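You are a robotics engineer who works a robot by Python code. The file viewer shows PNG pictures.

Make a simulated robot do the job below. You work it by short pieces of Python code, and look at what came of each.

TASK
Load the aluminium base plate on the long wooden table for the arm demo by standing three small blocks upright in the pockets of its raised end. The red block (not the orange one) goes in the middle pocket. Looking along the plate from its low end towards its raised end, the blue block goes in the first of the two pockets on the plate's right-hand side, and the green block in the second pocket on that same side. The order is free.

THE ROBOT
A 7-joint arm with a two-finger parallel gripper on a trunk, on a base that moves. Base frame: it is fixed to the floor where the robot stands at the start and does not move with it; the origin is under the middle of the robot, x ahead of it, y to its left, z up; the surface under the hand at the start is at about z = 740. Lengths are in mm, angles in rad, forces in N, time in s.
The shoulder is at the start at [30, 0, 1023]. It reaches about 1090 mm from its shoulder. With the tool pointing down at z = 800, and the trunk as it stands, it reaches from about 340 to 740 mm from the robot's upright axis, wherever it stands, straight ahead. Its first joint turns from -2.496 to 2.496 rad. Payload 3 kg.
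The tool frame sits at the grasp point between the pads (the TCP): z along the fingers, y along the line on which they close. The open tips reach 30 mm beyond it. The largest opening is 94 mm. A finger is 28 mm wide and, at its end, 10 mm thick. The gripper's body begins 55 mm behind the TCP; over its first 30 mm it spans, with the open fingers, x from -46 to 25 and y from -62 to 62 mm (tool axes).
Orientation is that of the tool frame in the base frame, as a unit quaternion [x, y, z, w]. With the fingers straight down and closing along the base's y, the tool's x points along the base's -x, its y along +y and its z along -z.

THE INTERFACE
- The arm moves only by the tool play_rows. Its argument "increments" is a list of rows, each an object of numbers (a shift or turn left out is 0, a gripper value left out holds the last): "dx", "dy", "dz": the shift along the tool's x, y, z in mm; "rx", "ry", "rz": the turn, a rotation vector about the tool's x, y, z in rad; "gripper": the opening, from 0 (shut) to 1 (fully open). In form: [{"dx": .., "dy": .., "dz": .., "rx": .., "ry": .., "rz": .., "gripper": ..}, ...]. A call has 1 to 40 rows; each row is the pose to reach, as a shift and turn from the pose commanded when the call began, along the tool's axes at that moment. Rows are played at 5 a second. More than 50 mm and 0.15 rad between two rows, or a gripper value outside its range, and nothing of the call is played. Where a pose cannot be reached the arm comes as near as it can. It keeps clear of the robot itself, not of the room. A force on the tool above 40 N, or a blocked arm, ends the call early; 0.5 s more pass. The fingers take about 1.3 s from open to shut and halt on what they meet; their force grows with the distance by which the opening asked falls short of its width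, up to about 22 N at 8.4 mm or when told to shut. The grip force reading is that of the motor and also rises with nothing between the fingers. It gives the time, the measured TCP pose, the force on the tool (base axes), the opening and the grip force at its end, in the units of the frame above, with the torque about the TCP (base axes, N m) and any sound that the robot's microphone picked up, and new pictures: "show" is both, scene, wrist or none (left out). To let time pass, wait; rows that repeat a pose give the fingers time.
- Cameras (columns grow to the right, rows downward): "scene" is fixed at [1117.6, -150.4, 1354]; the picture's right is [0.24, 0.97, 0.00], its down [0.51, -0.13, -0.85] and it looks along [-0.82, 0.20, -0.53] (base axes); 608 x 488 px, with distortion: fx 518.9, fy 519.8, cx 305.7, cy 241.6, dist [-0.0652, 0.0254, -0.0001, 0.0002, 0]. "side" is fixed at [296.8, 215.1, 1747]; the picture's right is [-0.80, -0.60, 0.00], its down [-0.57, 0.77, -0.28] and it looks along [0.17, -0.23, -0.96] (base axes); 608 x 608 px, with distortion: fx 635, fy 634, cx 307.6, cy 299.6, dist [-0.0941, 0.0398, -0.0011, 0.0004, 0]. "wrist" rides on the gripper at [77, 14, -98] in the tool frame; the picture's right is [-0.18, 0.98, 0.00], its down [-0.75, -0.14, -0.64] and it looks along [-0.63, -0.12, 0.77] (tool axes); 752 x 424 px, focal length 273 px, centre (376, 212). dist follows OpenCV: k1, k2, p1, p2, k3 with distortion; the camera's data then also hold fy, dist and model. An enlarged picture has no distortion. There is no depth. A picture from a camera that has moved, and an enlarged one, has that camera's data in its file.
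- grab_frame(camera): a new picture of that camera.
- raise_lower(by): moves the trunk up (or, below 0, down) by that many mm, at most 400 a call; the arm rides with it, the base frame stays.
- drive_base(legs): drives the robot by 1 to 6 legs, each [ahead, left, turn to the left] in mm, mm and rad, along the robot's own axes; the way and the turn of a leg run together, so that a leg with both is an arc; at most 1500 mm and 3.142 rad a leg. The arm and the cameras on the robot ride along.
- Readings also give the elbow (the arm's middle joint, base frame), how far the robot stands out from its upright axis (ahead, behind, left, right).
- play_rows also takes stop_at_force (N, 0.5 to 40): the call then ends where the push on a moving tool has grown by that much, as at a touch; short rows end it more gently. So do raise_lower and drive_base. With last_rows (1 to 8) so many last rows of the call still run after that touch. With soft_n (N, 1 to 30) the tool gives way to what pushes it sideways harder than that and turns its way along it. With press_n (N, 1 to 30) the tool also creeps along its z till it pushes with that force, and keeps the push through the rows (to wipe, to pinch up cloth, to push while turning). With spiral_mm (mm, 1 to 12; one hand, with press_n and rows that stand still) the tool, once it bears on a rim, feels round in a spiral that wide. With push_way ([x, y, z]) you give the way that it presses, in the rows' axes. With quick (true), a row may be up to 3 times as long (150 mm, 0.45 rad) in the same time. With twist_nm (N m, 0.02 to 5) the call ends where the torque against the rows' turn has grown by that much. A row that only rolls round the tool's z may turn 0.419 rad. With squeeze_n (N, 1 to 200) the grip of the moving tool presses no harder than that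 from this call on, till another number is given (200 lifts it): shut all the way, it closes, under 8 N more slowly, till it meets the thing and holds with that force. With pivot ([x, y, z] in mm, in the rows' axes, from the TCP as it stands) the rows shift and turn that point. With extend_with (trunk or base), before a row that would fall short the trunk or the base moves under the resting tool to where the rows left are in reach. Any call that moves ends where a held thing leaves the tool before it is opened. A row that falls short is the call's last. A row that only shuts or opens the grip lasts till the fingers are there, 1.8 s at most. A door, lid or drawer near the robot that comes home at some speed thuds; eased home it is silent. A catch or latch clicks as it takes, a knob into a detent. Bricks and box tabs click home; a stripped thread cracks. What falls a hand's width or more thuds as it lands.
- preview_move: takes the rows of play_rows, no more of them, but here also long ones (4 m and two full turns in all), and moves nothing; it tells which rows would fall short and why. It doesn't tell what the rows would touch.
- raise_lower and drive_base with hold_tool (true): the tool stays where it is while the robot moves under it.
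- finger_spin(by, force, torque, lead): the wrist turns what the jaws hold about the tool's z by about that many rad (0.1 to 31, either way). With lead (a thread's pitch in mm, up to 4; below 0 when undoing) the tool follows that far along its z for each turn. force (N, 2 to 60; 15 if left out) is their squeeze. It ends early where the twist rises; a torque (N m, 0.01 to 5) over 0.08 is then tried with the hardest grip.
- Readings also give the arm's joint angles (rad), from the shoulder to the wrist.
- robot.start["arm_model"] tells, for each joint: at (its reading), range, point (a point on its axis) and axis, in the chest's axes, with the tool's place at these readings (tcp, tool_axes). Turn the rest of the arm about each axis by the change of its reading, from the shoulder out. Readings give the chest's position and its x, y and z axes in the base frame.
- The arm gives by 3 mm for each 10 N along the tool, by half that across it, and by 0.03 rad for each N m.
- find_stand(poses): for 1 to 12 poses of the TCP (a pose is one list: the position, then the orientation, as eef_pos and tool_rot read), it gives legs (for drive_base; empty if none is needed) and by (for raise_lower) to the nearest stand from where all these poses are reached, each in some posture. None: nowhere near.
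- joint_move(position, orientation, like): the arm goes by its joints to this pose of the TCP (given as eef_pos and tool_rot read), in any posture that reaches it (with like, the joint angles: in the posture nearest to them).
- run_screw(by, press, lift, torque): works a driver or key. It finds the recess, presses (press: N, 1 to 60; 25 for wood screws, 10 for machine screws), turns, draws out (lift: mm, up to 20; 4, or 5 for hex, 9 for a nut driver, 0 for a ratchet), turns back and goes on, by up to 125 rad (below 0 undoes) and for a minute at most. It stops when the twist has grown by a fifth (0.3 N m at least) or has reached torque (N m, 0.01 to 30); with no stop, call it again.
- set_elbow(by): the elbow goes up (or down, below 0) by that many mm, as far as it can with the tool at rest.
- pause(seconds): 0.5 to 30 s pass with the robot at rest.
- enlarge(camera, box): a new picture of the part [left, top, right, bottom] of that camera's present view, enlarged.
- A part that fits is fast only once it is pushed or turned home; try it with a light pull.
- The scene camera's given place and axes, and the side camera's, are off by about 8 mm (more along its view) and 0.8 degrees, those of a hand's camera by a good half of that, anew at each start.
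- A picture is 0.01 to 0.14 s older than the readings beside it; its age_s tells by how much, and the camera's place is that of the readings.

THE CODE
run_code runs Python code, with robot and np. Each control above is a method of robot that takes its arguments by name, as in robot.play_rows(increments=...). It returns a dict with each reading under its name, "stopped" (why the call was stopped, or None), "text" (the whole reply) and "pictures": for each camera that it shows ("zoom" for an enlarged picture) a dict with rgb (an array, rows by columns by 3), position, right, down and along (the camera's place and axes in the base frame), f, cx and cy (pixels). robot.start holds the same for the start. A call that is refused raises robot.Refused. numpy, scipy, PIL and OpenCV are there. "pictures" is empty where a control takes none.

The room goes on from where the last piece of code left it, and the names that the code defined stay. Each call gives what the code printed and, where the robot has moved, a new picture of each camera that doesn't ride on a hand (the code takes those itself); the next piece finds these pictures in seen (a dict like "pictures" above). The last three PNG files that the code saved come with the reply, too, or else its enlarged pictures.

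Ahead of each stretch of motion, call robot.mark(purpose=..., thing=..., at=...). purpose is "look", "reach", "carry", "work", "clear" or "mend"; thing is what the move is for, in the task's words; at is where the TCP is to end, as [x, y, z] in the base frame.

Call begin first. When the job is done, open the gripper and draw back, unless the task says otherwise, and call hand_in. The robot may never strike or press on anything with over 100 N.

Request:
begin()

```text
The code runs in /workdir/runs/start0.
t: 0.0
eef_pos: [421.6, -298.0, 1037.9]
tool_rot: [-0.001, 1.0, 0.001, -0.001]
force: [0.2, -0.4, 0.2]
ft_torque: [0.0, 0.0, 0.0]
opening: 93.8
gripper_force: 0.0
joint angles: [0.642, 0.187, 0.012, 0.431, -0.026, 0.286, -0.639]
elbow: [294.8, -202.6, 1440.7]
trunk travel left (down, up): [-115.0, 275.0]
robot x, y, heading: [-1.7, -1.9, 0.002]
stands out: [489.0, 265.0, 243.0, 364.0]
chest position: [1.9, -1.0, 1106.6]
chest axes: [[1.0, 0.0, -0.0019], [0.0, 1.0, 0.0013], [0.0019, -0.0013, 1.0]]
at 0 s; pictures: scene, side
```

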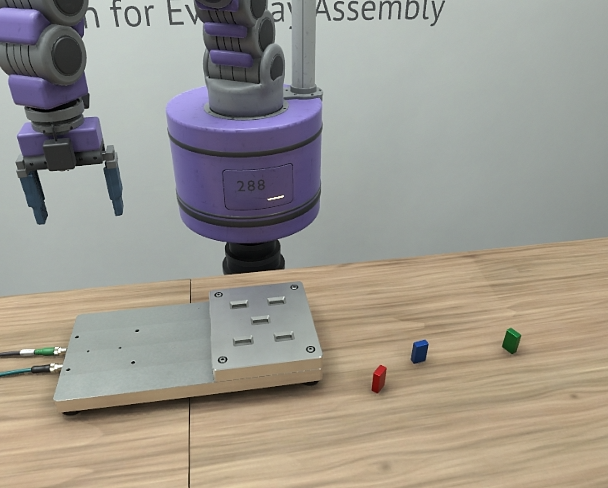

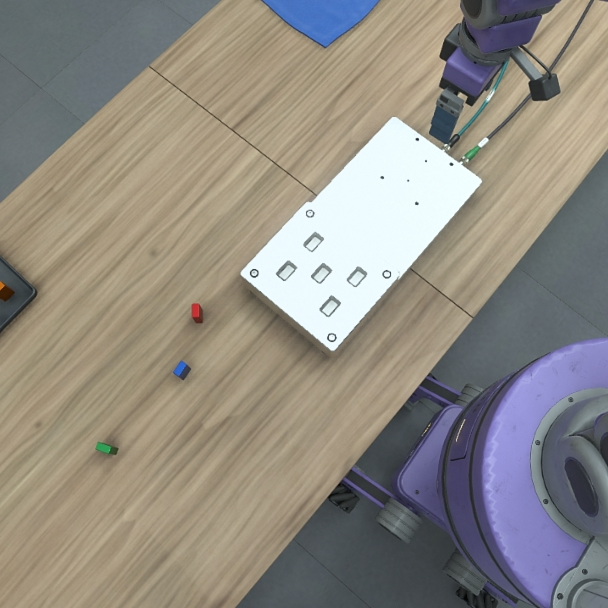

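```python
print(robot.start.keys())
for k,v in robot.start.items():
    if k not in('pictures','text'): print(k,v)
for k,p in robot.start['pictures'].items():
    print(k,{a:b for a,b in p.items() if a!='rgb'})
z1=robot.enlarge(camera='scene',box=[195,270,335,400])
z2=robot.enlarge(camera='side',box=[235,195,405,365])
w=robot.grab_frame(camera='wrist')
from PIL import Image
def save(p,n): Image.fromarray(p['rgb']).save(n)
save(z1['pictures']['zoom'],'z1.png');save(z2['pictures']['zoom'],'z2.png');save(w['pictures']['wrist'],'w.png')
for p in (z1['pictures']['zoom'],z2['pictures']['zoom'],w['pictures']['wrist']): print({a:b for a,b in p.items() if a!='rgb'},p['rgb'].shape)
```

```text
dict_keys(['stopped', 'text', 't', 'eef_pos', 'tool_rot', 'force', 'ft_torque', 'opening', 'gripper_force', 'joint angles', 'elbow', 'trunk travel left (down, up)', 'robot x, y, heading', 'stands out', 'chest position', 'chest axes', 'pictures', 'arm_model'])
stopped None
t 0.0
eef_pos [421.6, -298.0, 1037.9]
tool_rot [-0.001, 1.0, 0.001, -0.001]
force [0.2, -0.4, 0.2]
ft_torque [0.0, 0.0, 0.0]
opening 93.8
gripper_force 0.0
joint angles [0.642, 0.187, 0.012, 0.431, -0.026, 0.286, -0.639]
elbow [294.8, -202.6, 1440.7]
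trunk travel left (down, up) [-115.0, 275.0]
robot x, y, heading [-1.7, -1.9, 0.002]
stands out [489.0, 265.0, 243.0, 364.0]
chest position [1.9, -1.0, 1106.6]
chest axes [[1.0, 0.0, -0.0019], [0.0, 1.0, 0.0013], [0.0019, -0.0013, 1.0]]
arm_model {'at': [0.64246, 0.18605, 0.01204, 0.43075, -0.02653, 0.28676, -0.63792], 'range': [[-2.46091, 2.46091], [-0.41888, 0.64577], [-0.62832, 0.62832], [-0.29671, 0.64577], [-2.86234, 2.86234], [-0.68068, 0.68068], [-3.00197, 3.00197]], 'point': [[28.1, 1.3, -84.1], [57.6, -20.8, 131.5], [114.7, -64.5, 247.4], [292.7, -203.5, 334.6], [334.3, -234.4, 290.3], [417.0, -295.6, 128.2], [417.2, -295.7, 68.2]], 'axis': [[0.0019, -0.0013, -1.0], [1.7974, 2.402, 0.0002], [1.3604, -1.0179, -1.0551], [2.4363, 3.1714, 0.0819], [0.6106, -0.4523, -0.6501], [1.7863, 2.4102, 0.0009], [0.0025, -0.0015, -1.0]], 'slides': [False, False, False, False, False, False, False], 'tcp': [417.5, -295.9, -66.8], 'tool_axes': [[-1.0, -0.0002, -0.0025], [-0.0002, 1.0, -0.0015], [0.0025, -0.0015, -1.0]]}
scene {'position': array([1117.6, -150.4, 1354. ]), 'right': array([0.2414, 0.9704, 0.    ]), 'down': array([ 0.5123, -0.1274, -0.8493]), 'along': array([-0.8242,  0.205 , -0.5279]), 'f': 518.9, 'cx': 305.7, 'cy': 241.6, 'fy': 519.8, 'dist': array([-0.0652,  0.0254, -0.0001,  0.0002,  0.    ]), 'model': 'radial', 'age_s': 0.108}
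wrist {'position': array([ 344.7, -284.8, 1136.5]), 'right': array([1.830e-01, 9.831e-01, 3.000e-04]), 'down': array([ 0.7551, -0.1407,  0.6403]), 'along': array([ 0.6295, -0.1169, -0.7681]), 'f': 273.4, 'cx': 376.0, 'cy': 212.0, 'age_s': 0.114}
side {'position': array([ 296.8,  215.1, 1747. ]), 'right': array([-0.8008, -0.5989,  0.    ]), 'down': array([-0.5742,  0.7678, -0.2843]), 'along': array([ 0.1702, -0.2276, -0.9587]), 'f': 635.0, 'cx': 307.6, 'cy': 299.6, 'fy': 634.0, 'dist': array([-0.0941,  0.0398, -0.0011,  0.0004,  0.    ]), 'model': 'radial', 'age_s': 0.131}
{'position': array([1117.6, -150.4, 1354. ]), 'right': array([0.2414, 0.9704, 0.    ]), 'down': array([ 0.5123, -0.1274, -0.8493]), 'along': array([-0.8242,  0.205 , -0.5279]), 'f': 1923.9, 'cx': 456.2, 'cy': -105.3, 'age_s': 0.108} (486, 608, 3)
{'position': array([ 296.8,  215.1, 1747. ]), 'right': array([-0.8008, -0.5989,  0.    ]), 'down': array([-0.5742,  0.7678, -0.2843]), 'along': array([ 0.1702, -0.2276, -0.9587]), 'f': 2258.5, 'cx': 259.6, 'cy': 374.1, 'age_s': 0.131} (608, 608, 3)
{'position': array([ 344.7, -284.8, 1136.5]), 'right': array([1.830e-01, 9.831e-01, 3.000e-04]), 'down': array([ 0.7551, -0.1407,  0.6403]), 'along': array([ 0.6295, -0.1169, -0.7681]), 'f': 273.4, 'cx': 376.0, 'cy': 212.0, 'age_s': 0.114} (424, 752, 3)
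at 0 s; pictures: z1.png, z2.png, w.png
```

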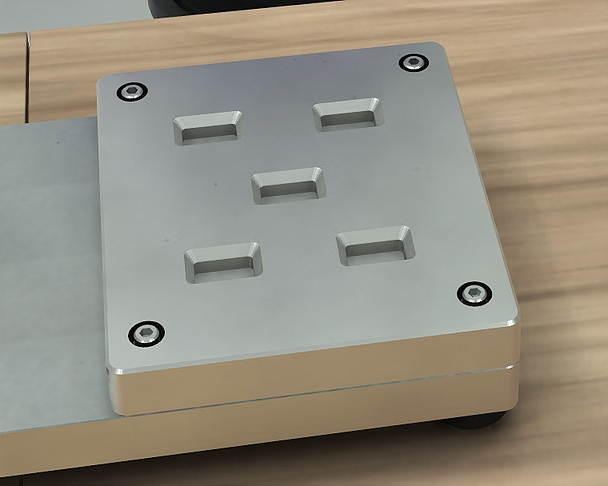

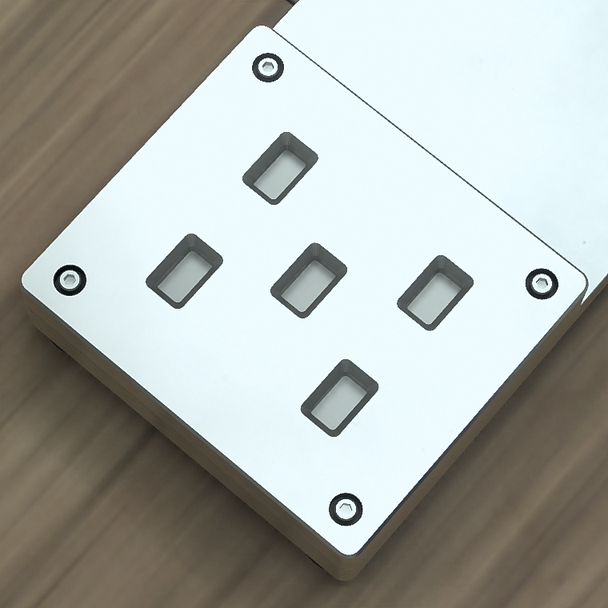

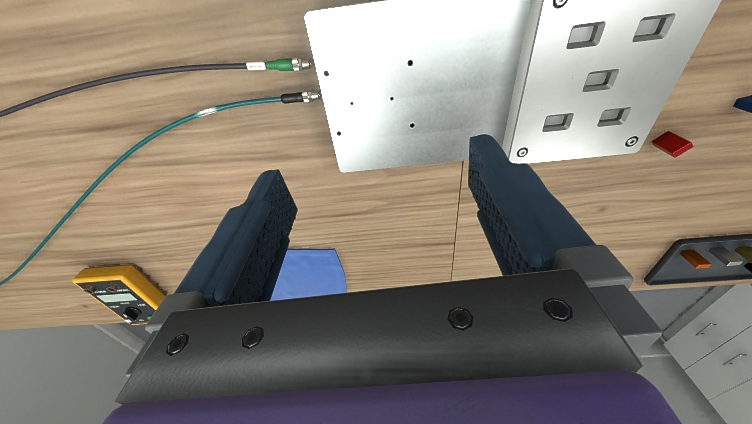

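```python
Z={}
Z['plate_scene']=z1['pictures']['zoom'];Z['plate_side']=z2['pictures']['zoom'];Z['w0']=w['pictures']['wrist']
def zoom(cam,c,h,name,hy=None):
    hy=hy or h
    r=robot.enlarge(camera=cam,box=[int(c[0]-h),int(c[1]-hy),int(c[0]+h),int(c[1]+hy)])
    Z[name]=r['pictures']['zoom'];return Z[name]
for n,c in dict(red=(379,379),blue=(420,351),green=(512,341)).items():
    p=zoom('scene',c,35,n+'_scene',28); save(p,n+'_scene.png');print({a:b for a,b in p.items() if a in('f','cx','cy')})
```

```text
{'f': 4421.0, 'cx': -325.3, 'cy': -933.5}
{'f': 4434.1, 'cx': -680.0, 'cy': -696.6}
{'f': 4341.6, 'cx': -1444.3, 'cy': -598.4}
at 0 s; pictures: red_scene.png, blue_scene.png, green_scene.png
```

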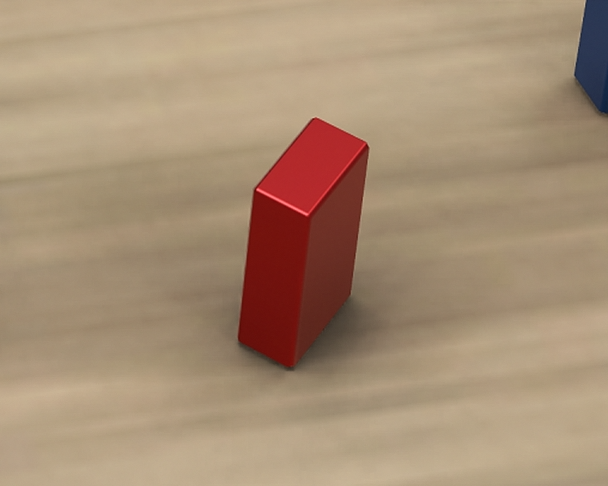

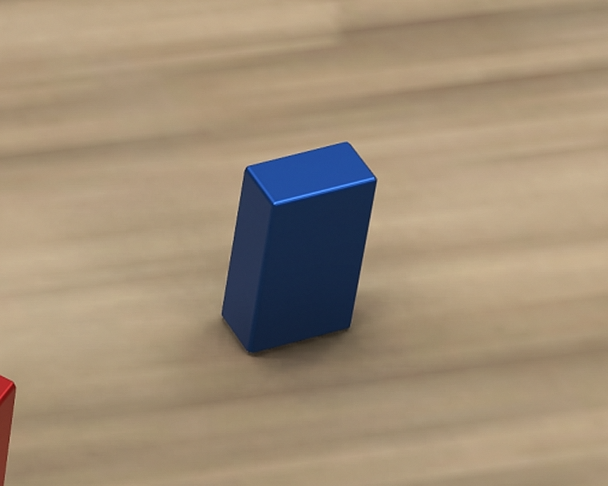

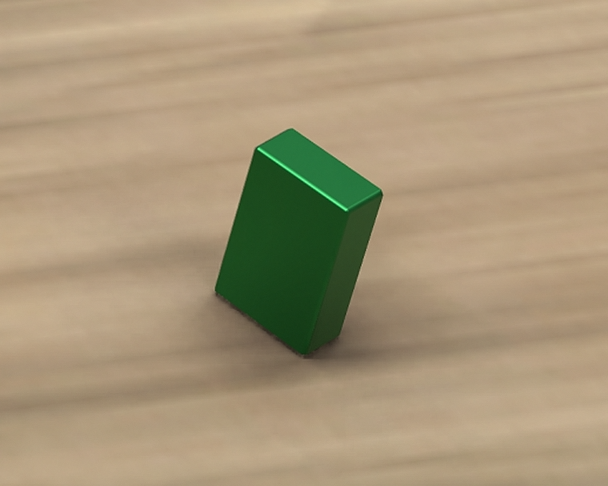

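```python
for n,c in dict(red=(197,313),blue=(182,370),green=(106,449)).items():
    p=zoom('side',c,30,n+'_side'); save(p,n+'_side.png');print({a:b for a,b in p.items() if a in('f','cx','cy')})
```

```text
{'f': 6366.9, 'cx': 1417.2, 'cy': 168.3}
{'f': 6322.6, 'cx': 1562.2, 'cy': -403.1}
{'f': 6142.9, 'cx': 2286.3, 'cy': -1168.4}
at 0 s; pictures: red_side.png, blue_side.png, green_side.png
```

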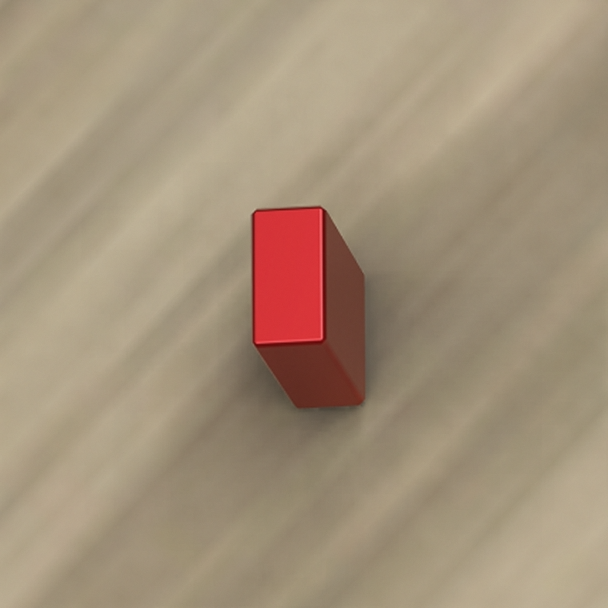

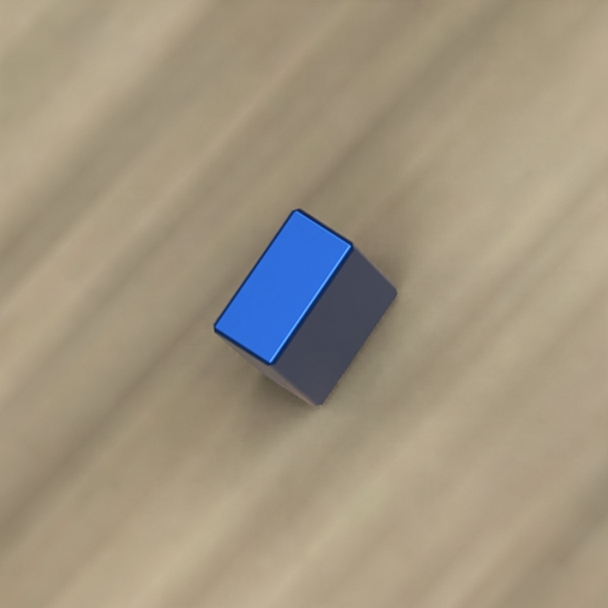

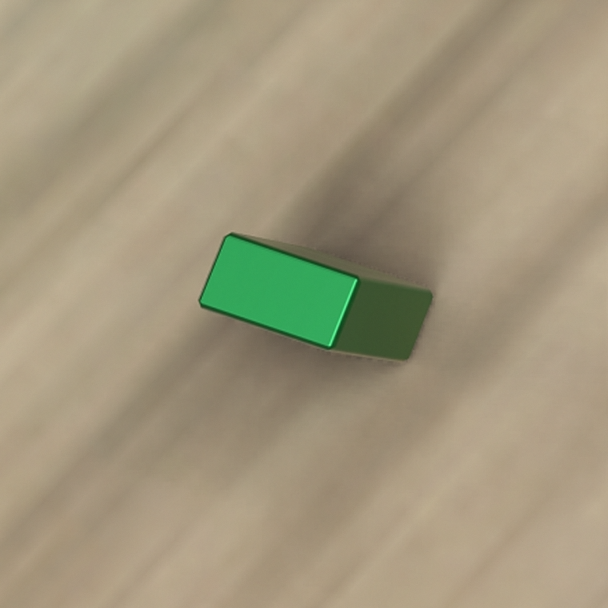

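```python
import cv2
from scipy.spatial.transform import Rotation as Rot
np.set_printoptions(precision=2,suppress=True,linewidth=150)
def ray(p,uv):
    if 'dist' in p and p['dist'] is not None:
        K=np.array([[p['f'],0,p['cx']],[0,p.get('fy',p['f']),p['cy']],[0,0,1]])
        x,y=cv2.undistortPoints(np.array([[uv]],float),K,np.array(p['dist']))[0,0]
    else:
        x=(uv[0]-p['cx'])/p['f'];y=(uv[1]-p['cy'])/p['f']
    d=x*np.array(p['right'])+y*np.array(p['down'])+np.array(p['along'])
    return np.array(p['position'],float),d/np.linalg.norm(d)
def tri(obs):
    A=np.zeros((3,3));b=np.zeros(3);R=[ray(p,uv) for p,uv in obs]
    for o,d in R:
        M=np.eye(3)-np.outer(d,d);A+=M;b+=M@o
    X=np.linalg.solve(A,b)
    return X,[np.linalg.norm(np.cross(X-o,d)) for o,d in R]
def onz(p,uv,z):
    o,d=ray(p,uv);return o+d*(z-o[2])/d[2]
scr_scene=[(132,92),(414,62),(474,293),(147,333)]
scr_side=[(542,284),(345.5,509),(69.5,279.5),(268,67)]
for a,b in zip(scr_scene,scr_side): print('screw',*tri([(Z['plate_scene'],a),(Z['plate_side'],b)]))
for a,b in zip([(208,128),(348,114),(288,186),(223,263),(376,246)],[(435,292),(340,397),(309,280),(280,168),(184,271)]): print('pocket',*tri([(Z['plate_scene'],a),(Z['plate_side'],b)]))
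for n,a,b in [('red',(312,166),(289,276)),('blue',(311,173),(284,287)),('green',(319,170),(279,291))]:
    print(n,*tri([(Z[n+'_scene'],a),(Z[n+'_side'],b)]))
p=zoom('wrist',(610,85),110,'plate_w0',84);save(p,'a.png');print({a:b for a,b in p.items() if a!='rgb'},p['rgb'].shape)
p=zoom('scene',(70,180),70,'hand_scene0',56);save(p,'b.png')
p=zoom('side',(480,90),90,'hand_side0');save(p,'c.png')
```

```text
screw [ 388.85 -121.49  800.47] [np.float64(3.6827639212917056), np.float64(3.6827639212917824)]
screw [397.74  12.38 800.31] [np.float64(4.439575974861575), np.float64(4.439575974861584)]
screw [556.83   1.36 800.64] [np.float64(4.703073203167182), np.float64(4.70307320316713)]
screw [ 548.12 -131.87  801.67] [np.float64(3.488978577485929), np.float64(3.488978577485825)]
pocket [424.41 -90.32 800.73] [np.float64(4.041442546761262), np.float64(4.041442546761243)]
pocket [429.35 -26.3  800.51] [np.float64(4.144942191378207), np.float64(4.144942191378221)]
pocket [472.3  -61.63 800.27] [np.float64(4.114278883278149), np.float64(4.114278883278151)]
pocket [514.37 -96.35 800.63] [np.float64(3.93915231393307), np.float64(3.9391523139330906)]
pocket [519.05 -31.97 800.12] [np.float64(4.289508990577267), np.float64(4.289508990577284)]
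red [599.99 100.53 773.74] [np.float64(5.465392585913536), np.float64(5.4653925859136185)]
blue [559.22 187.38 772.94] [np.float64(5.985163208021159), np.float64(5.985163208020978)]
green [573.69 352.   771.75] [np.float64(7.002074163334217), np.float64(7.002074163334189)]
{'position': array([ 344.7, -284.8, 1136.5]), 'right': array([0.18, 0.98, 0.  ]), 'down': array([ 0.76, -0.14,  0.64]), 'along': array([ 0.63, -0.12, -0.77]), 'f': 689.9, 'cx': -197.0, 'cy': 532.5, 'age_s': 0.114} (424, 752, 3)
at 0 s; pictures: a.png, b.png, c.png
```

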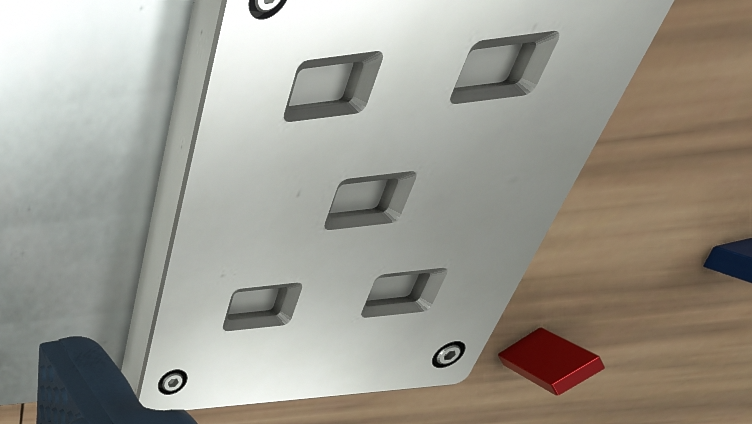

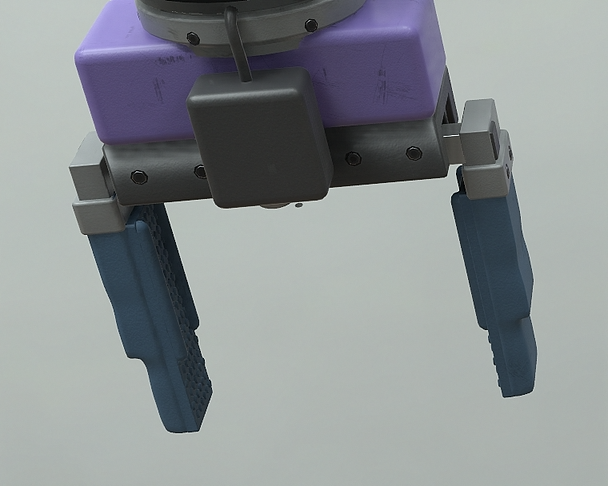

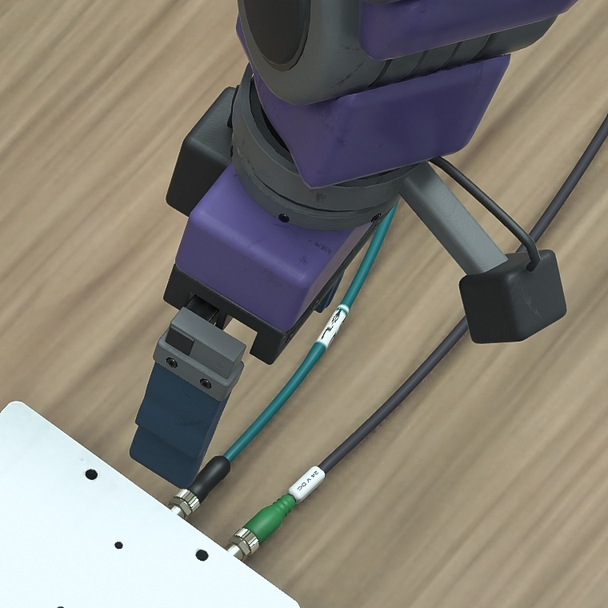

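```python
p=zoom('scene',(263,330),40,'pk_scene',32);save(p,'a.png');print({a:b for a,b in p.items() if a in('f','cx','cy')})
p=zoom('side',(304,258),36,'pk_side');save(p,'b.png');print({a:b for a,b in p.items() if a in('f','cx','cy')})
p=zoom('side',(30,295),30,'tray_side');save(p,'c.png')
```

```text
{'f': 3913.1, 'cx': 627.4, 'cy': -424.9}
{'f': 5347.0, 'cx': 334.3, 'cy': 655.2}
at 0 s; pictures: a.png, b.png, c.png
```

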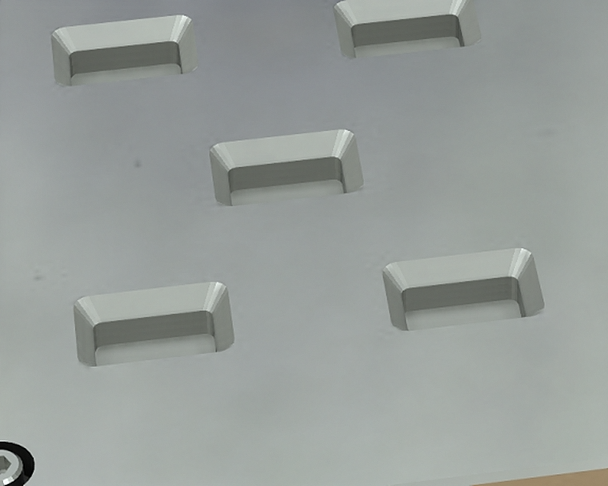

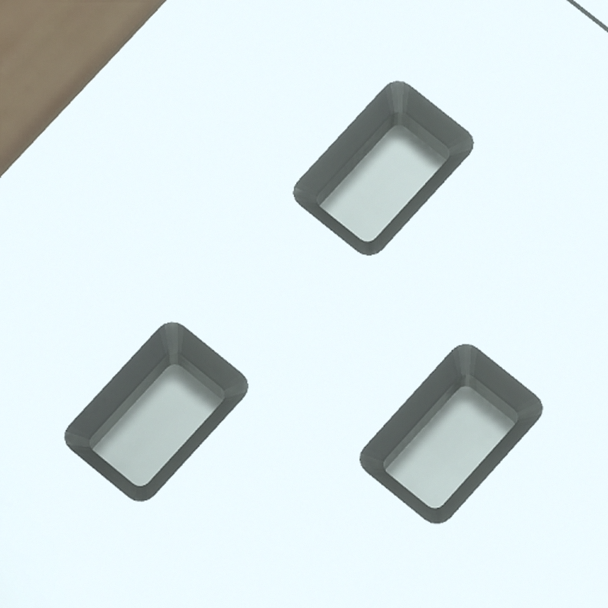

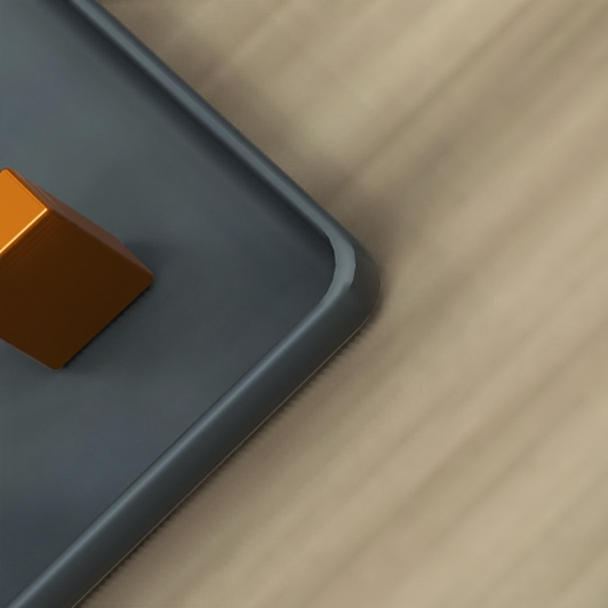

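```python
from scipy.optimize import least_squares
P={}  # name: [value, prior mean, prior sigma]
def addp(n,v,s=None): P[n]=[v,v,s]
for c,(sp,sr) in dict(scene=(6,0.010),side=(6,0.010),wrist=(3.5,0.006)).items():
    for i in range(3): addp(f'{c}_t{i}',0.,sp*(1.5 if i==2 else 1)); addp(f'{c}_r{i}',0.,sr)
for n,v in dict(px=472,py=-61,pz=800,pyaw=np.radians(86),pa=32,pb=45,sa=67,sb=80,L=21,W=11,H=36).items(): addp(n,float(v))
addp('tz',740.,4)
for n,v in dict(red=(600,100,127),blue=(559,187,93),green=(574,352,19)).items():
    addp(n+'x',float(v[0]));addp(n+'y',float(v[1]));addp(n+'a',np.radians(v[2]))
def vals(): return {k:v[0] for k,v in P.items()}
def cam(p,c,q):
    R=np.array([p['right'],p['down'],p['along']],float).T
    U,_,Vt=np.linalg.svd(R);R=U@Vt
    o=np.array(p['position'],float)+R@np.array([q[f'{c}_t{i}'] for i in range(3)])
    R=R@Rot.from_rotvec([q[f'{c}_r{i}'] for i in range(3)]).as_matrix()
    k=p.get('pose')
    if k is not None and f'{k}_t0' in q:
        o=o+np.array([q[f'{k}_t{i}'] for i in range(3)]);R=Rot.from_rotvec([q[f'{k}_r{i}'] for i in range(3)]).as_matrix()@R
    return o,R
def proj(p,c,X,q):
    o,R=cam(p,c,q);Y=(np.atleast_2d(X)-o)@R
    x=Y[:,0]/Y[:,2];y=Y[:,1]/Y[:,2]
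    if p.get('dist') is not None:
        k1,k2,p1,p2,k3=p['dist'];r=x*x+y*y;s=1+k1*r+k2*r*r
        x,y=x*s+2*p1*x*y+p2*(r+2*x*x),y*s+p1*(r+2*y*y)+2*p2*x*y
    return np.c_[p['f']*x+p['cx'],p.get('fy',p['f'])*y+p['cy']]
def corr(p,c,q=None):
    o,R=cam(p,c,q or vals());d=dict(p);d.update(position=o,right=R[:,0],down=R[:,1],along=R[:,2]);return d
def uvv(a): return np.array([np.cos(a),np.sin(a),0]),np.array([-np.sin(a),np.cos(a),0])
def point(k,q):
    if k[0] in('pk','sc'):
        u,v=uvv(q['pyaw']);a,b=(q['pa'],q['pb']) if k[0]=='pk' else (q['sa'],q['sb'])
        return np.array([q['px'],q['py'],q['pz']])+k[1]*a*u+k[2]*b*v
    if k[0]=='fix': return np.array(k[1:])
    n=k[0];u,v=uvv(q[n+'a'])
    return np.array([q[n+'x'],q[n+'y'],q['tz']+k[3]*q['H']])+k[1]*q['L']/2*u+k[2]*q['W']/2*v
OBS=[]
def ob(pic,c,k,uv,s=1.5): OBS.append((pic,c,k,np.array(uv,float),s))
def addpose(k,names,st=0.3,sr=0.0015):
    for i in range(3): addp(f'{k}_t{i}',0.,st);addp(f'{k}_r{i}',0.,sr)
    for n in names: Z[n]['pose']=k
addpose('w0',['w0','plate_w0'])
for k,a,b in zip([(-1,1),(1,1),(1,-1),(-1,-1)],scr_scene,scr_side):
    ob('plate_scene','scene',('sc',)+k,a,1);ob('plate_side','side',('sc',)+k,b,1)
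for k,a,b,c in zip([(-1,1),(1,1),(0,0),(-1,-1),(1,-1)],[(208.5,128.5),(348.5,114),(288.5,185.5),(223.5,262.5),(375.5,245.5)],[(435.5,292.5),(340,397.5),(309,280),(280.5,168),(184,271)],[(333.5,87),(504.5,67.5),(370.5,200.5),(262.5,307),(404,293)]):
    ob('plate_scene','scene',('pk',)+k,a,1);ob('plate_side','side',('pk',)+k,b,1);ob('plate_w0','wrist',('pk',)+k,c,1)
ob('plate_w0','wrist',('sc',-1,-1),(173,382),1);ob('plate_w0','wrist',('sc',1,-1),(448.5,354.5),1)
def blockobs(n,pic,c,top,bot,s=2):
    q=vals();ks=[(n,a,b,1) for a in(-1,1) for b in(-1,1)]
    pr=proj(Z[pic],c,np.array([point(k,q) for k in ks]),q);off=np.mean(top,0)-pr.mean(0)
    for h,pts in((1,top),(0,bot)):
        ks=[(n,a,b,h) for a in(-1,1) for b in(-1,1)]
        pr=proj(Z[pic],c,np.array([point(k,q) for k in ks]),q)+off
        for t in pts: ob(pic,c,ks[np.argmin(np.linalg.norm(pr-t,axis=1))],t,s)
blockobs('red','red_scene','scene',[(315,116),(370,144),(309,216),(253,189)],[(237,343),(293,371),(351,296)])
blockobs('red','red_side','side',[(252,209),(325,205),(328,344),(253,348)],[(365,272),(366,406),(296,409)])
blockobs('blue','blue_scene','scene',[(246,166),(348,140),(378,178),(274,205)],[(221,316),(249,354),(350,328)])
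blockobs('blue','blue_side','side',[(296,206),(355,244),(273,367),(212,329)],[(399,292),(319,408)])
blockobs('green','green_scene','scene',[(256,147),(291,127),(385,192),(348,212)],[(214,293),(303,357),(338,337)])
blockobs('green','green_side','side',[(227,231),(361,277),(333,351),(197,305)],[(434,291),(407,362)])
EXTRA=[]
def solve(show=True):
    names=list(P);x0=np.array([P[n][0] for n in names])
    def res(x):
        q=dict(zip(names,x));r=[(q[n]-P[n][1])/P[n][2] for n in names if P[n][2]]
        groups={}
        for o in OBS: groups.setdefault((o[0],o[1]),[]).append(o)
        for (pic,c),os_ in groups.items():
            pr=proj(Z[pic],c,np.array([point(o[2],q) for o in os_]),q)
            r+=list(((pr-np.array([o[3] for o in os_]))/np.array([[o[4]] for o in os_])).ravel())
        for f in EXTRA: r+=list(f(q))
        return np.array(r)
    s=least_squares(res,x0,x_scale='jac')
    C=np.linalg.pinv(s.jac.T@s.jac);sd=np.sqrt(np.diag(C))
    for n,v in zip(names,s.x): P[n][0]=v
    q=vals()
    if show:
        print('cost',2*s.cost,len(s.fun))
        print('; '.join(f'{n}={v:.4g}±{e:.2g}' for n,v,e in zip(names,s.x,sd) if not(n[0]=='w' and n[1].isdigit())))
        for pic,c,k,uv,sg in OBS:
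            e=proj(Z[pic],c,point(k,q),q)[0]-uv
            if np.abs(e).max()>1.7*sg: print(pic,k,e)
solve()
q=vals()
T=np.array(robot.start['eef_pos'])
for sy in(-1,1):
    X=np.array([T+[sx*14,sy*yy,-30] for sx in(-1,1) for yy in(47,57)])
    print(proj(Z['hand_scene0'],'scene',X,q),proj(Z['hand_side0'],'side',X,q),proj(Z['w0'],'wrist',X,q))
```

```text
cost 104.8663992515888 155
scene_t0=0.5244±4; scene_r0=-0.003947±0.0027; scene_t1=-9.443±3.6; scene_r1=0.007566±0.0038; scene_t2=-5.879±5.7; scene_r2=-0.003649±0.0026; side_t0=0.4068±4.1; side_r0=0.001035±0.003; side_t1=0.5709±3.9; side_r1=0.002312±0.0033; side_t2=1.045±6.1; side_r2=0.00182±0.0043; wrist_t0=-0.2294±3; wrist_r0=0.007081±0.0044; wrist_t1=-1.106±2.9; wrist_r1=-0.001001±0.0043; wrist_t2=6.943±3.5; wrist_r2=-0.002067±0.0044; px=470.5±3.4; py=-57.12±3.1; pz=805.8±3; pyaw=1.5±0.0044; pa=32.09±0.25; pb=44.85±0.33; sa=66.92±0.46; sb=79.46±0.55; L=22.35±0.19; W=11.33±0.14; H=39.25±0.36; tz=740.1±3.2; redx=598.6±3.7; redy=103.6±3.5; reda=2.267±0.0087; bluex=558.6±3.7; bluey=190.4±3.8; bluea=1.656±0.0095; greenx=574.1±4; greeny=354.2±4.6; greena=0.3289±0.0097
plate_side ('sc', -1, 1) [ 2.11 -0.06]
plate_scene ('sc', 1, 1) [-2.    0.24]
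plate_side ('sc', 1, 1) [ 2.51 -0.08]
plate_side ('sc', 1, -1) [ 2.03 -0.76]
plate_scene ('sc', -1, -1) [-2.56 -0.57]
plate_side ('sc', -1, -1) [ 1.85 -0.22]
plate_side ('pk', -1, 1) [-2.56 -0.41]
plate_scene ('pk', 0, 0) [ 1.79 -0.35]
plate_side ('pk', -1, -1) [-2.67 -0.31]
[[220.35 387.43]
 [188.49 390.78]
 [206.24 427.72]
 [173.3  431.31]] [[318.02 317.04]
 [330.67 300.55]
 [261.46 282.7 ]
 [274.2  266.39]] [[282.79 164.05]
 [264.35 167.18]
 [302.14 206.69]
 [285.6  209.15]]
[[511.09 356.83]
 [541.11 353.67]
 [506.54 395.06]
 [537.52 391.69]] [[195.63 476.49]
 [182.24 493.94]
 [138.32 440.36]
 [124.84 457.61]] [[472.66 131.86]
 [494.81 128.11]
 [470.63 181.6 ]
 [490.07 178.7 ]]
at 0 s; pictures: none, as the robot has not moved
```

```python
p1=zoom('scene',(36,205),35,'fl_scene0',28);p2=zoom('scene',(116,196),35,'fr_scene0',28)
Image.fromarray(np.hstack([p1['rgb'],p2['rgb']])).save('a.png')
p=zoom('side',(446,118),32,'f_side0');save(p,'b.png')
p=zoom('wrist',(390,200),190,'f_w0',107);save(p,'c.png')
```

```text
at 0 s; pictures: a.png, b.png, c.png
```

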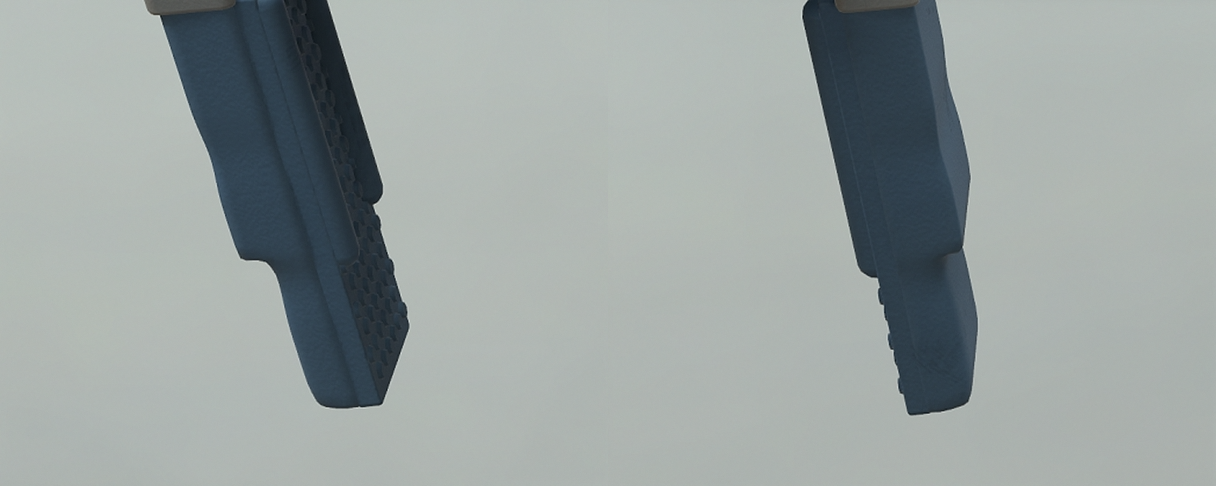

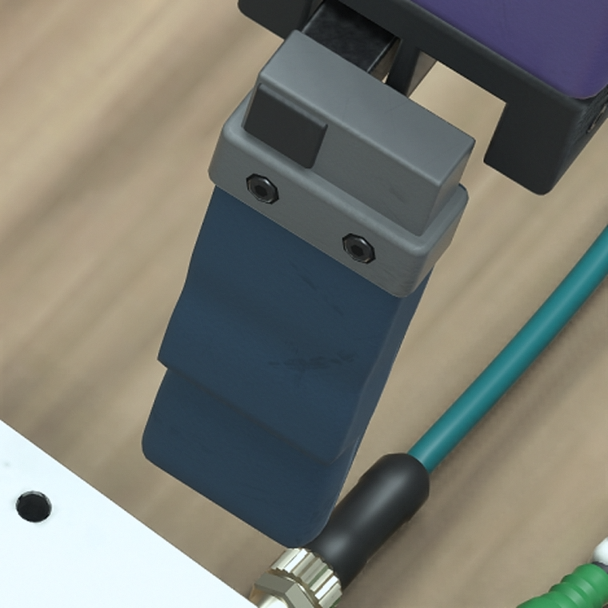

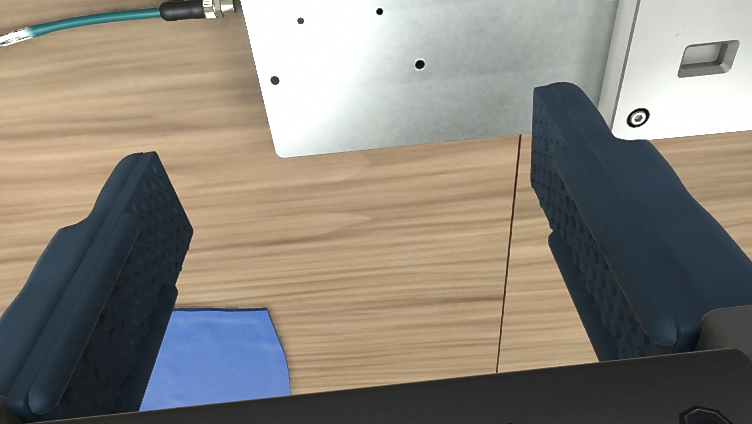

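```python
addp('su',0.,2);addp('sv',0.,2);addp('sz',0.,1.5);addp('fw',13.5,1);addp('fd',0.5,1);addp('fz',30.,0.7)
POSE={'w0':robot.start}
_point0=point
def toolpose(k,q):
    r=POSE[k];T=np.array(r['eef_pos'],float);R=Rot.from_quat(r['tool_rot']).as_matrix()
    if 'R' in r: R=r['R']
    if f'{k}_t0' in q:
        dR=Rot.from_rotvec([q[f'{k}_r{i}'] for i in range(3)]).as_matrix();c=T+R@np.array([77,14,-98.])
        T=c+dR@(T-c)+np.array([q[f'{k}_t{i}'] for i in range(3)]);R=dR@R
    return T,R
def point(k,q):
    if k[0]=='sc':
        u,v=uvv(q['pyaw']);return _point0(k,q)+q['su']*u+q['sv']*v+[0,0,q['sz']]
    if k[0]=='tip':
        T,R=toolpose(k[1],q);return T+R@np.array([k[2]*q['fw'],k[3]*(POSE[k[1]]['opening']/2+q['fd']),q['fz']])
    if k[0]=='free': return np.array([q[k[1]+a] for a in 'xyz'])
    return _point0(k,q)
ob('fl_scene0','scene',('tip','w0',-1,-1),(382,404),3);ob('fl_scene0','scene',('tip','w0',1,-1),(409,327),3);ob('fr_scene0','scene',('tip','w0',-1,1),(301,415),3)
for k,uv in {(1,-1):(156,152),(-1,-1):(193,232),(1,1):(533,88),(-1,1):(531,183)}.items(): ob('f_w0','wrist',('tip','w0')+k,uv,1.5)
solve();q=vals()
# pocket depth from the scene picture: far wall, top of chamfer / foot of chamfer / floor
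ps=corr(Z['pk_scene'],'scene');u,v=uvv(q['pyaw']);c=point(('pk',-1,-1),q)
for uv in [(150,289),(152,358),(75,330),(231,316)]:
    d=onz(ps,uv,q['pz'])-c;print('rim',d@u,d@v)
for uv in [(152,316),(153,341)]:
    o,d=ray(ps,uv);t=((c+6.1*v-o)@v)/(d@v);print('depth',(o+t*d-c)[2])
for uv in [(94,330),(214,318)]:
    d=onz(ps,uv,q['pz']-5)-c;print('inner',d@u,d@v)
def Rdown(yaw): return Rot.from_euler('z',yaw).as_matrix()@np.diag([-1.,1,-1])
last=robot.start
def rows_for(poses,ref=None):
    ref=ref or last
    T=np.array(ref['eef_pos'],float);R=Rot.from_quat(ref['tool_rot']).as_matrix();out=[]
    for p,Rr,g in poses:
        d=R.T@(np.array(p,float)-T);r=Rot.from_matrix(R.T@Rr).as_rotvec()
        row=dict(zip(['dx','dy','dz','rx','ry','rz'],map(float,[*d,*r])))
        if g is not None: row['gripper']=float(np.clip(g,0,1))
        out.append(row)
    return out
PK=dict(red=('pk',0,0),blue=('pk',-1,-1),green=('pk',1,-1))
poses=[]
for n in ['red','blue','green']:
    y=q[n+'a']-np.pi/2;b=[q[n+'x'],q[n+'y']];c=point(PK[n],q);print(n,b,np.degrees(y),c)
    poses+=[(b+[z],Rdown(y),None) for z in(850,790,880)]+[([c[0],c[1],z],Rdown(q['pyaw']-np.pi/2),None) for z in(905,845,900)]
print(robot.preview_move(increments=rows_for(poses))['text'])
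```

```text
cost 43.217685897016956 175
scene_t0=1.584±3.2; scene_r0=-0.004563±0.0027; scene_t1=-11.04±2.2; scene_r1=0.007832±0.0033; scene_t2=-4.922±4.6; scene_r2=-0.003292±0.0022; side_t0=0.6529±3.5; side_r0=0.000268±0.0029; side_t1=1.098±3.2; side_r1=0.001665±0.0032; side_t2=0.9401±5.2; side_r2=0.002527±0.0037; wrist_t0=1.22±0.72; wrist_r0=0.001832±0.0041; wrist_t1=-4.109±0.86; wrist_r1=0.0009054±0.0032; wrist_t2=6.29±1.3; wrist_r2=-0.00163±0.0028; px=469.3±1.4; py=-56.17±1.6; pz=806.5±1.7; pyaw=1.499±0.0037; pa=32.04±0.23; pb=44.72±0.3; sa=66.84±0.43; sb=79.24±0.51; L=22.33±0.18; W=11.32±0.14; H=39.24±0.34; tz=740.9±2.1; redx=598±2; redy=105±2.5; reda=2.267±0.0084; bluex=558±2.1; bluey=191.6±3; bluea=1.655±0.0091; greenx=573.7±2.6; greeny=355.3±4; greena=0.328±0.0094; su=1.332±0.19; sv=-0.9862±0.23; sz=0.1726±0.32; fw=13.62±0.23; fd=0.6867±0.37; fz=29.97±0.68
rim -0.11547341209956064 10.573477881952064
rim -1.2316350513984913 -10.009034838775396
rim -16.191660567404533 0.870390518897277
rim 15.741469176353986 -0.3713822237237134
depth -3.421462665058584
depth -10.378073048049146
inner -12.339631286808952 5.643035001210052
inner 12.464414628853511 5.047337554640991
red [np.float64(597.962497608911), np.float64(104.9608642146773)] 39.87200352651401 [469.31 -56.17 806.49]
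blue [np.float64(558.0411530058974), np.float64(191.64432867108934)] 4.818623996331469 [511.62 -91.34 806.49]
green [np.float64(573.6980796327164), np.float64(355.3180033809197)] -71.2058073088131 [516.22 -27.43 806.49]
every row is in reach
at 0 s; pictures: scene, side
```

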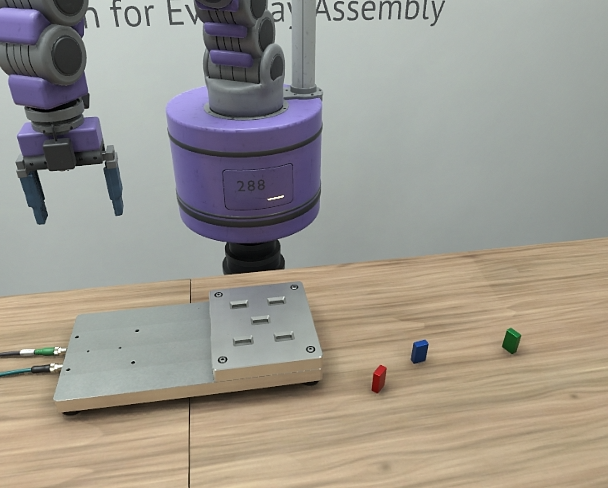

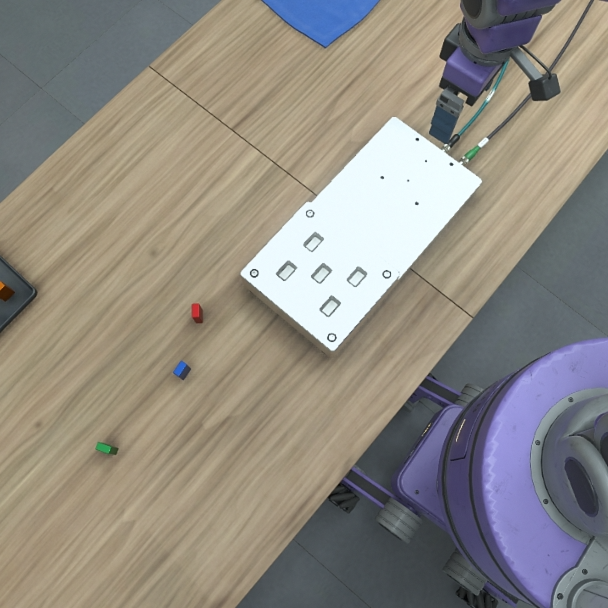

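```python
from math import comb
def smooth(t): return t*t*(3-2*t)
def curve(ctrl,R1,n,g=None,ref=None,rw=(0,0.9),gw=(0,0.8)):
    ref=ref or last
    C=np.array([ref['eef_pos']]+[list(c) for c in ctrl],float);m=len(C)-1
    ts=np.linspace(0,1,400);B=sum(comb(m,i)*((1-ts)**(m-i)*ts**i)[:,None]*C[i] for i in range(m+1))
    L=np.r_[0,np.cumsum(np.linalg.norm(np.diff(B,axis=0),axis=1))];L/=L[-1]
    R0=Rot.from_quat(ref['tool_rot']).as_matrix();rv=Rot.from_matrix(R0.T@R1).as_rotvec();out=[]
    for i in range(1,n+1):
        t=i/n;s=smooth(t);p=np.array([np.interp(s,L,B[:,j]) for j in range(3)])
        sr=smooth(np.clip((t-rw[0])/(rw[1]-rw[0]),0,1));sg=np.clip((t-gw[0])/(gw[1]-gw[0]),0,1)
        out.append((p,R0@Rot.from_rotvec(rv*sr).as_matrix(),None if g is None else g[0]+(g[1]-g[0])*sg))
    return out
def play(poses,**kw):
    global last
    last=robot.play_rows(increments=rows_for(poses),**kw);print(last['text']);return last
n='red';tgt=[q[n+'x'],q[n+'y'],835.]
robot.mark(purpose='reach',thing='red block',at=[tgt[0],tgt[1],791])
ps_=curve([[520,-100,1010],[tgt[0],tgt[1],950],tgt],Rdown(q[n+'a']-np.pi/2),18,g=(1,0.52))
play(ps_)
def snap(k,look=None):
    r=robot.grab_frame(camera='wrist');Z[k]=r['pictures']['wrist'];POSE[k]=last;addpose(k,[k]);return r
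r=snap('w1');print(r['text'])
save(Z['w1'],'a.png')
FULL=dict(scene=robot.start['pictures']['scene'],side=robot.start['pictures']['side'])
def zoomat(c,X,h,name,pose=None):
    uv=proj(Z[pose] if c=='wrist' else FULL[c],c,np.array(X,float),vals())[0]
    p=zoom(c,uv,h,name,h*dict(wrist=424/752,scene=.8,side=1)[c])
    if c=='wrist': p['pose']=pose
    return p
save(zoomat('wrist',[tgt[0],tgt[1],762],70,'red_w1','w1'),'b.png')
save(zoomat('scene',[tgt[0],tgt[1],790],50,'red_s1'),'c.png')
```

```text
t: 4.6
eef_pos: [598.4, 106.4, 834.3]
tool_rot: [-0.34, 0.94, -0.002, 0.001]
force: [-0.9, -0.7, 0.2]
ft_torque: [0.0, 0.02, 0.02]
opening: 50.0
gripper_force: 0.1
joint angles: [-0.063, 0.379, -0.113, 0.33, 0.148, 0.225, -0.538]
elbow: [471.1, 89.3, 1261.4]
joints allow a turn about the tool's z of: [3.491, -2.443]
trunk travel left (down, up): [-115.0, 275.0]
robot x, y, heading: [-1.7, -1.9, 0.002]
stands out: [654.0, 265.0, 248.0, 235.0]
chest position: [3.6, 2.2, 1107.2]
chest axes: [[1.0, 0.0, -0.0029], [0.0, 1.0, -0.0013], [0.0029, 0.0013, 1.0]]
taken
at 5 s; pictures: scene, side, a.png, b.png, c.png
```

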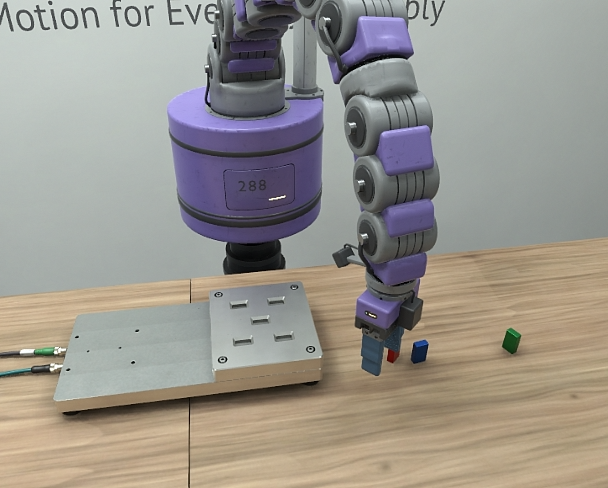

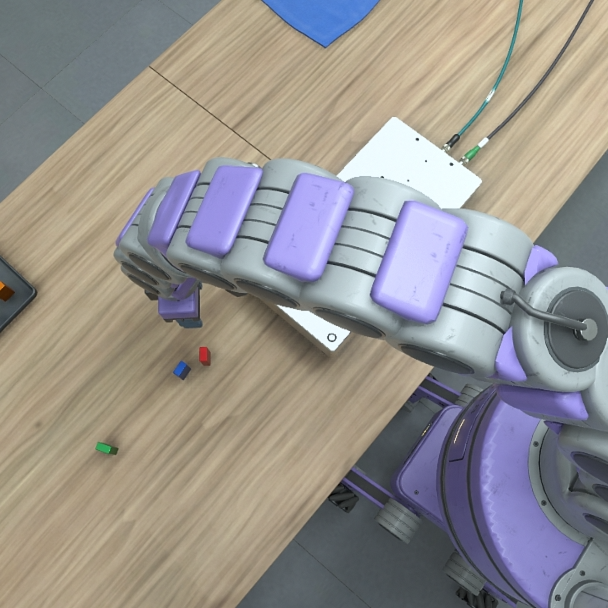

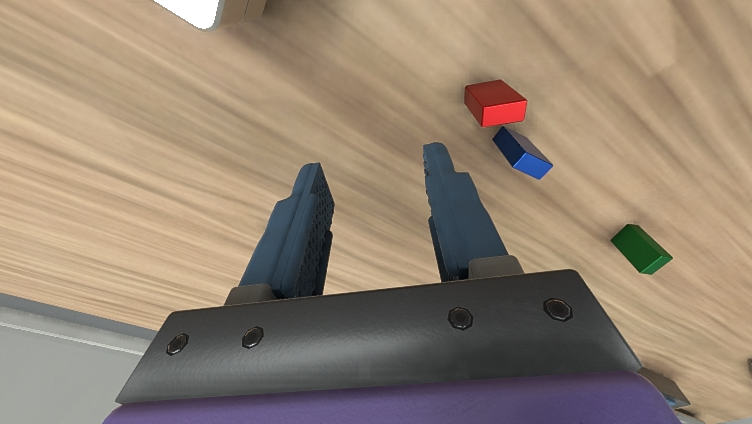

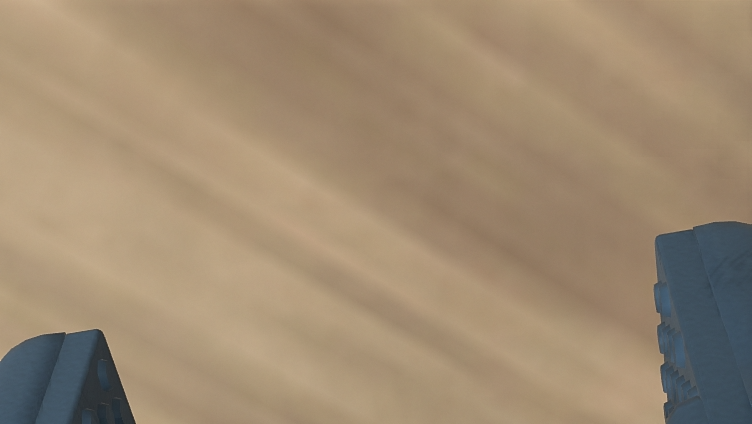

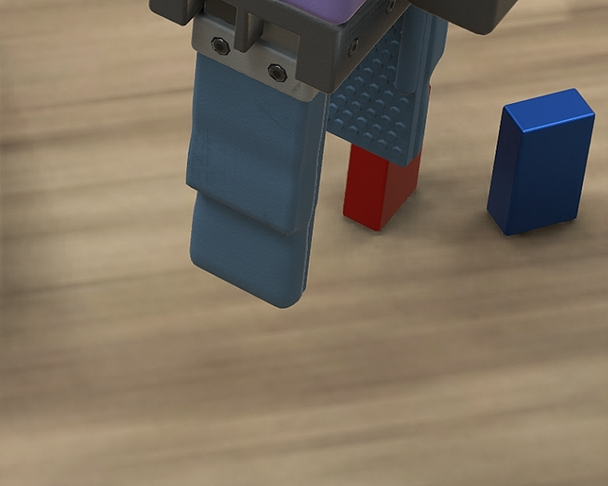

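```python
p=zoom('wrist',(508,128),100,'rb_w1',57);p['pose']='w1';save(p,'a.png')
p=zoom('side',(194,362),30,'rb_side1');save(p,'b.png')
p=zoom('wrist',(641,249),63,'g_w1',36);p['pose']='w1'
p2=zoom('wrist',(376,180),90,'f_w1',51);p2['pose']='w1'
Image.fromarray(np.vstack([p['rgb'],p2['rgb']])).save('c.png')
```

```text
at 5 s; pictures: a.png, b.png, c.png
```

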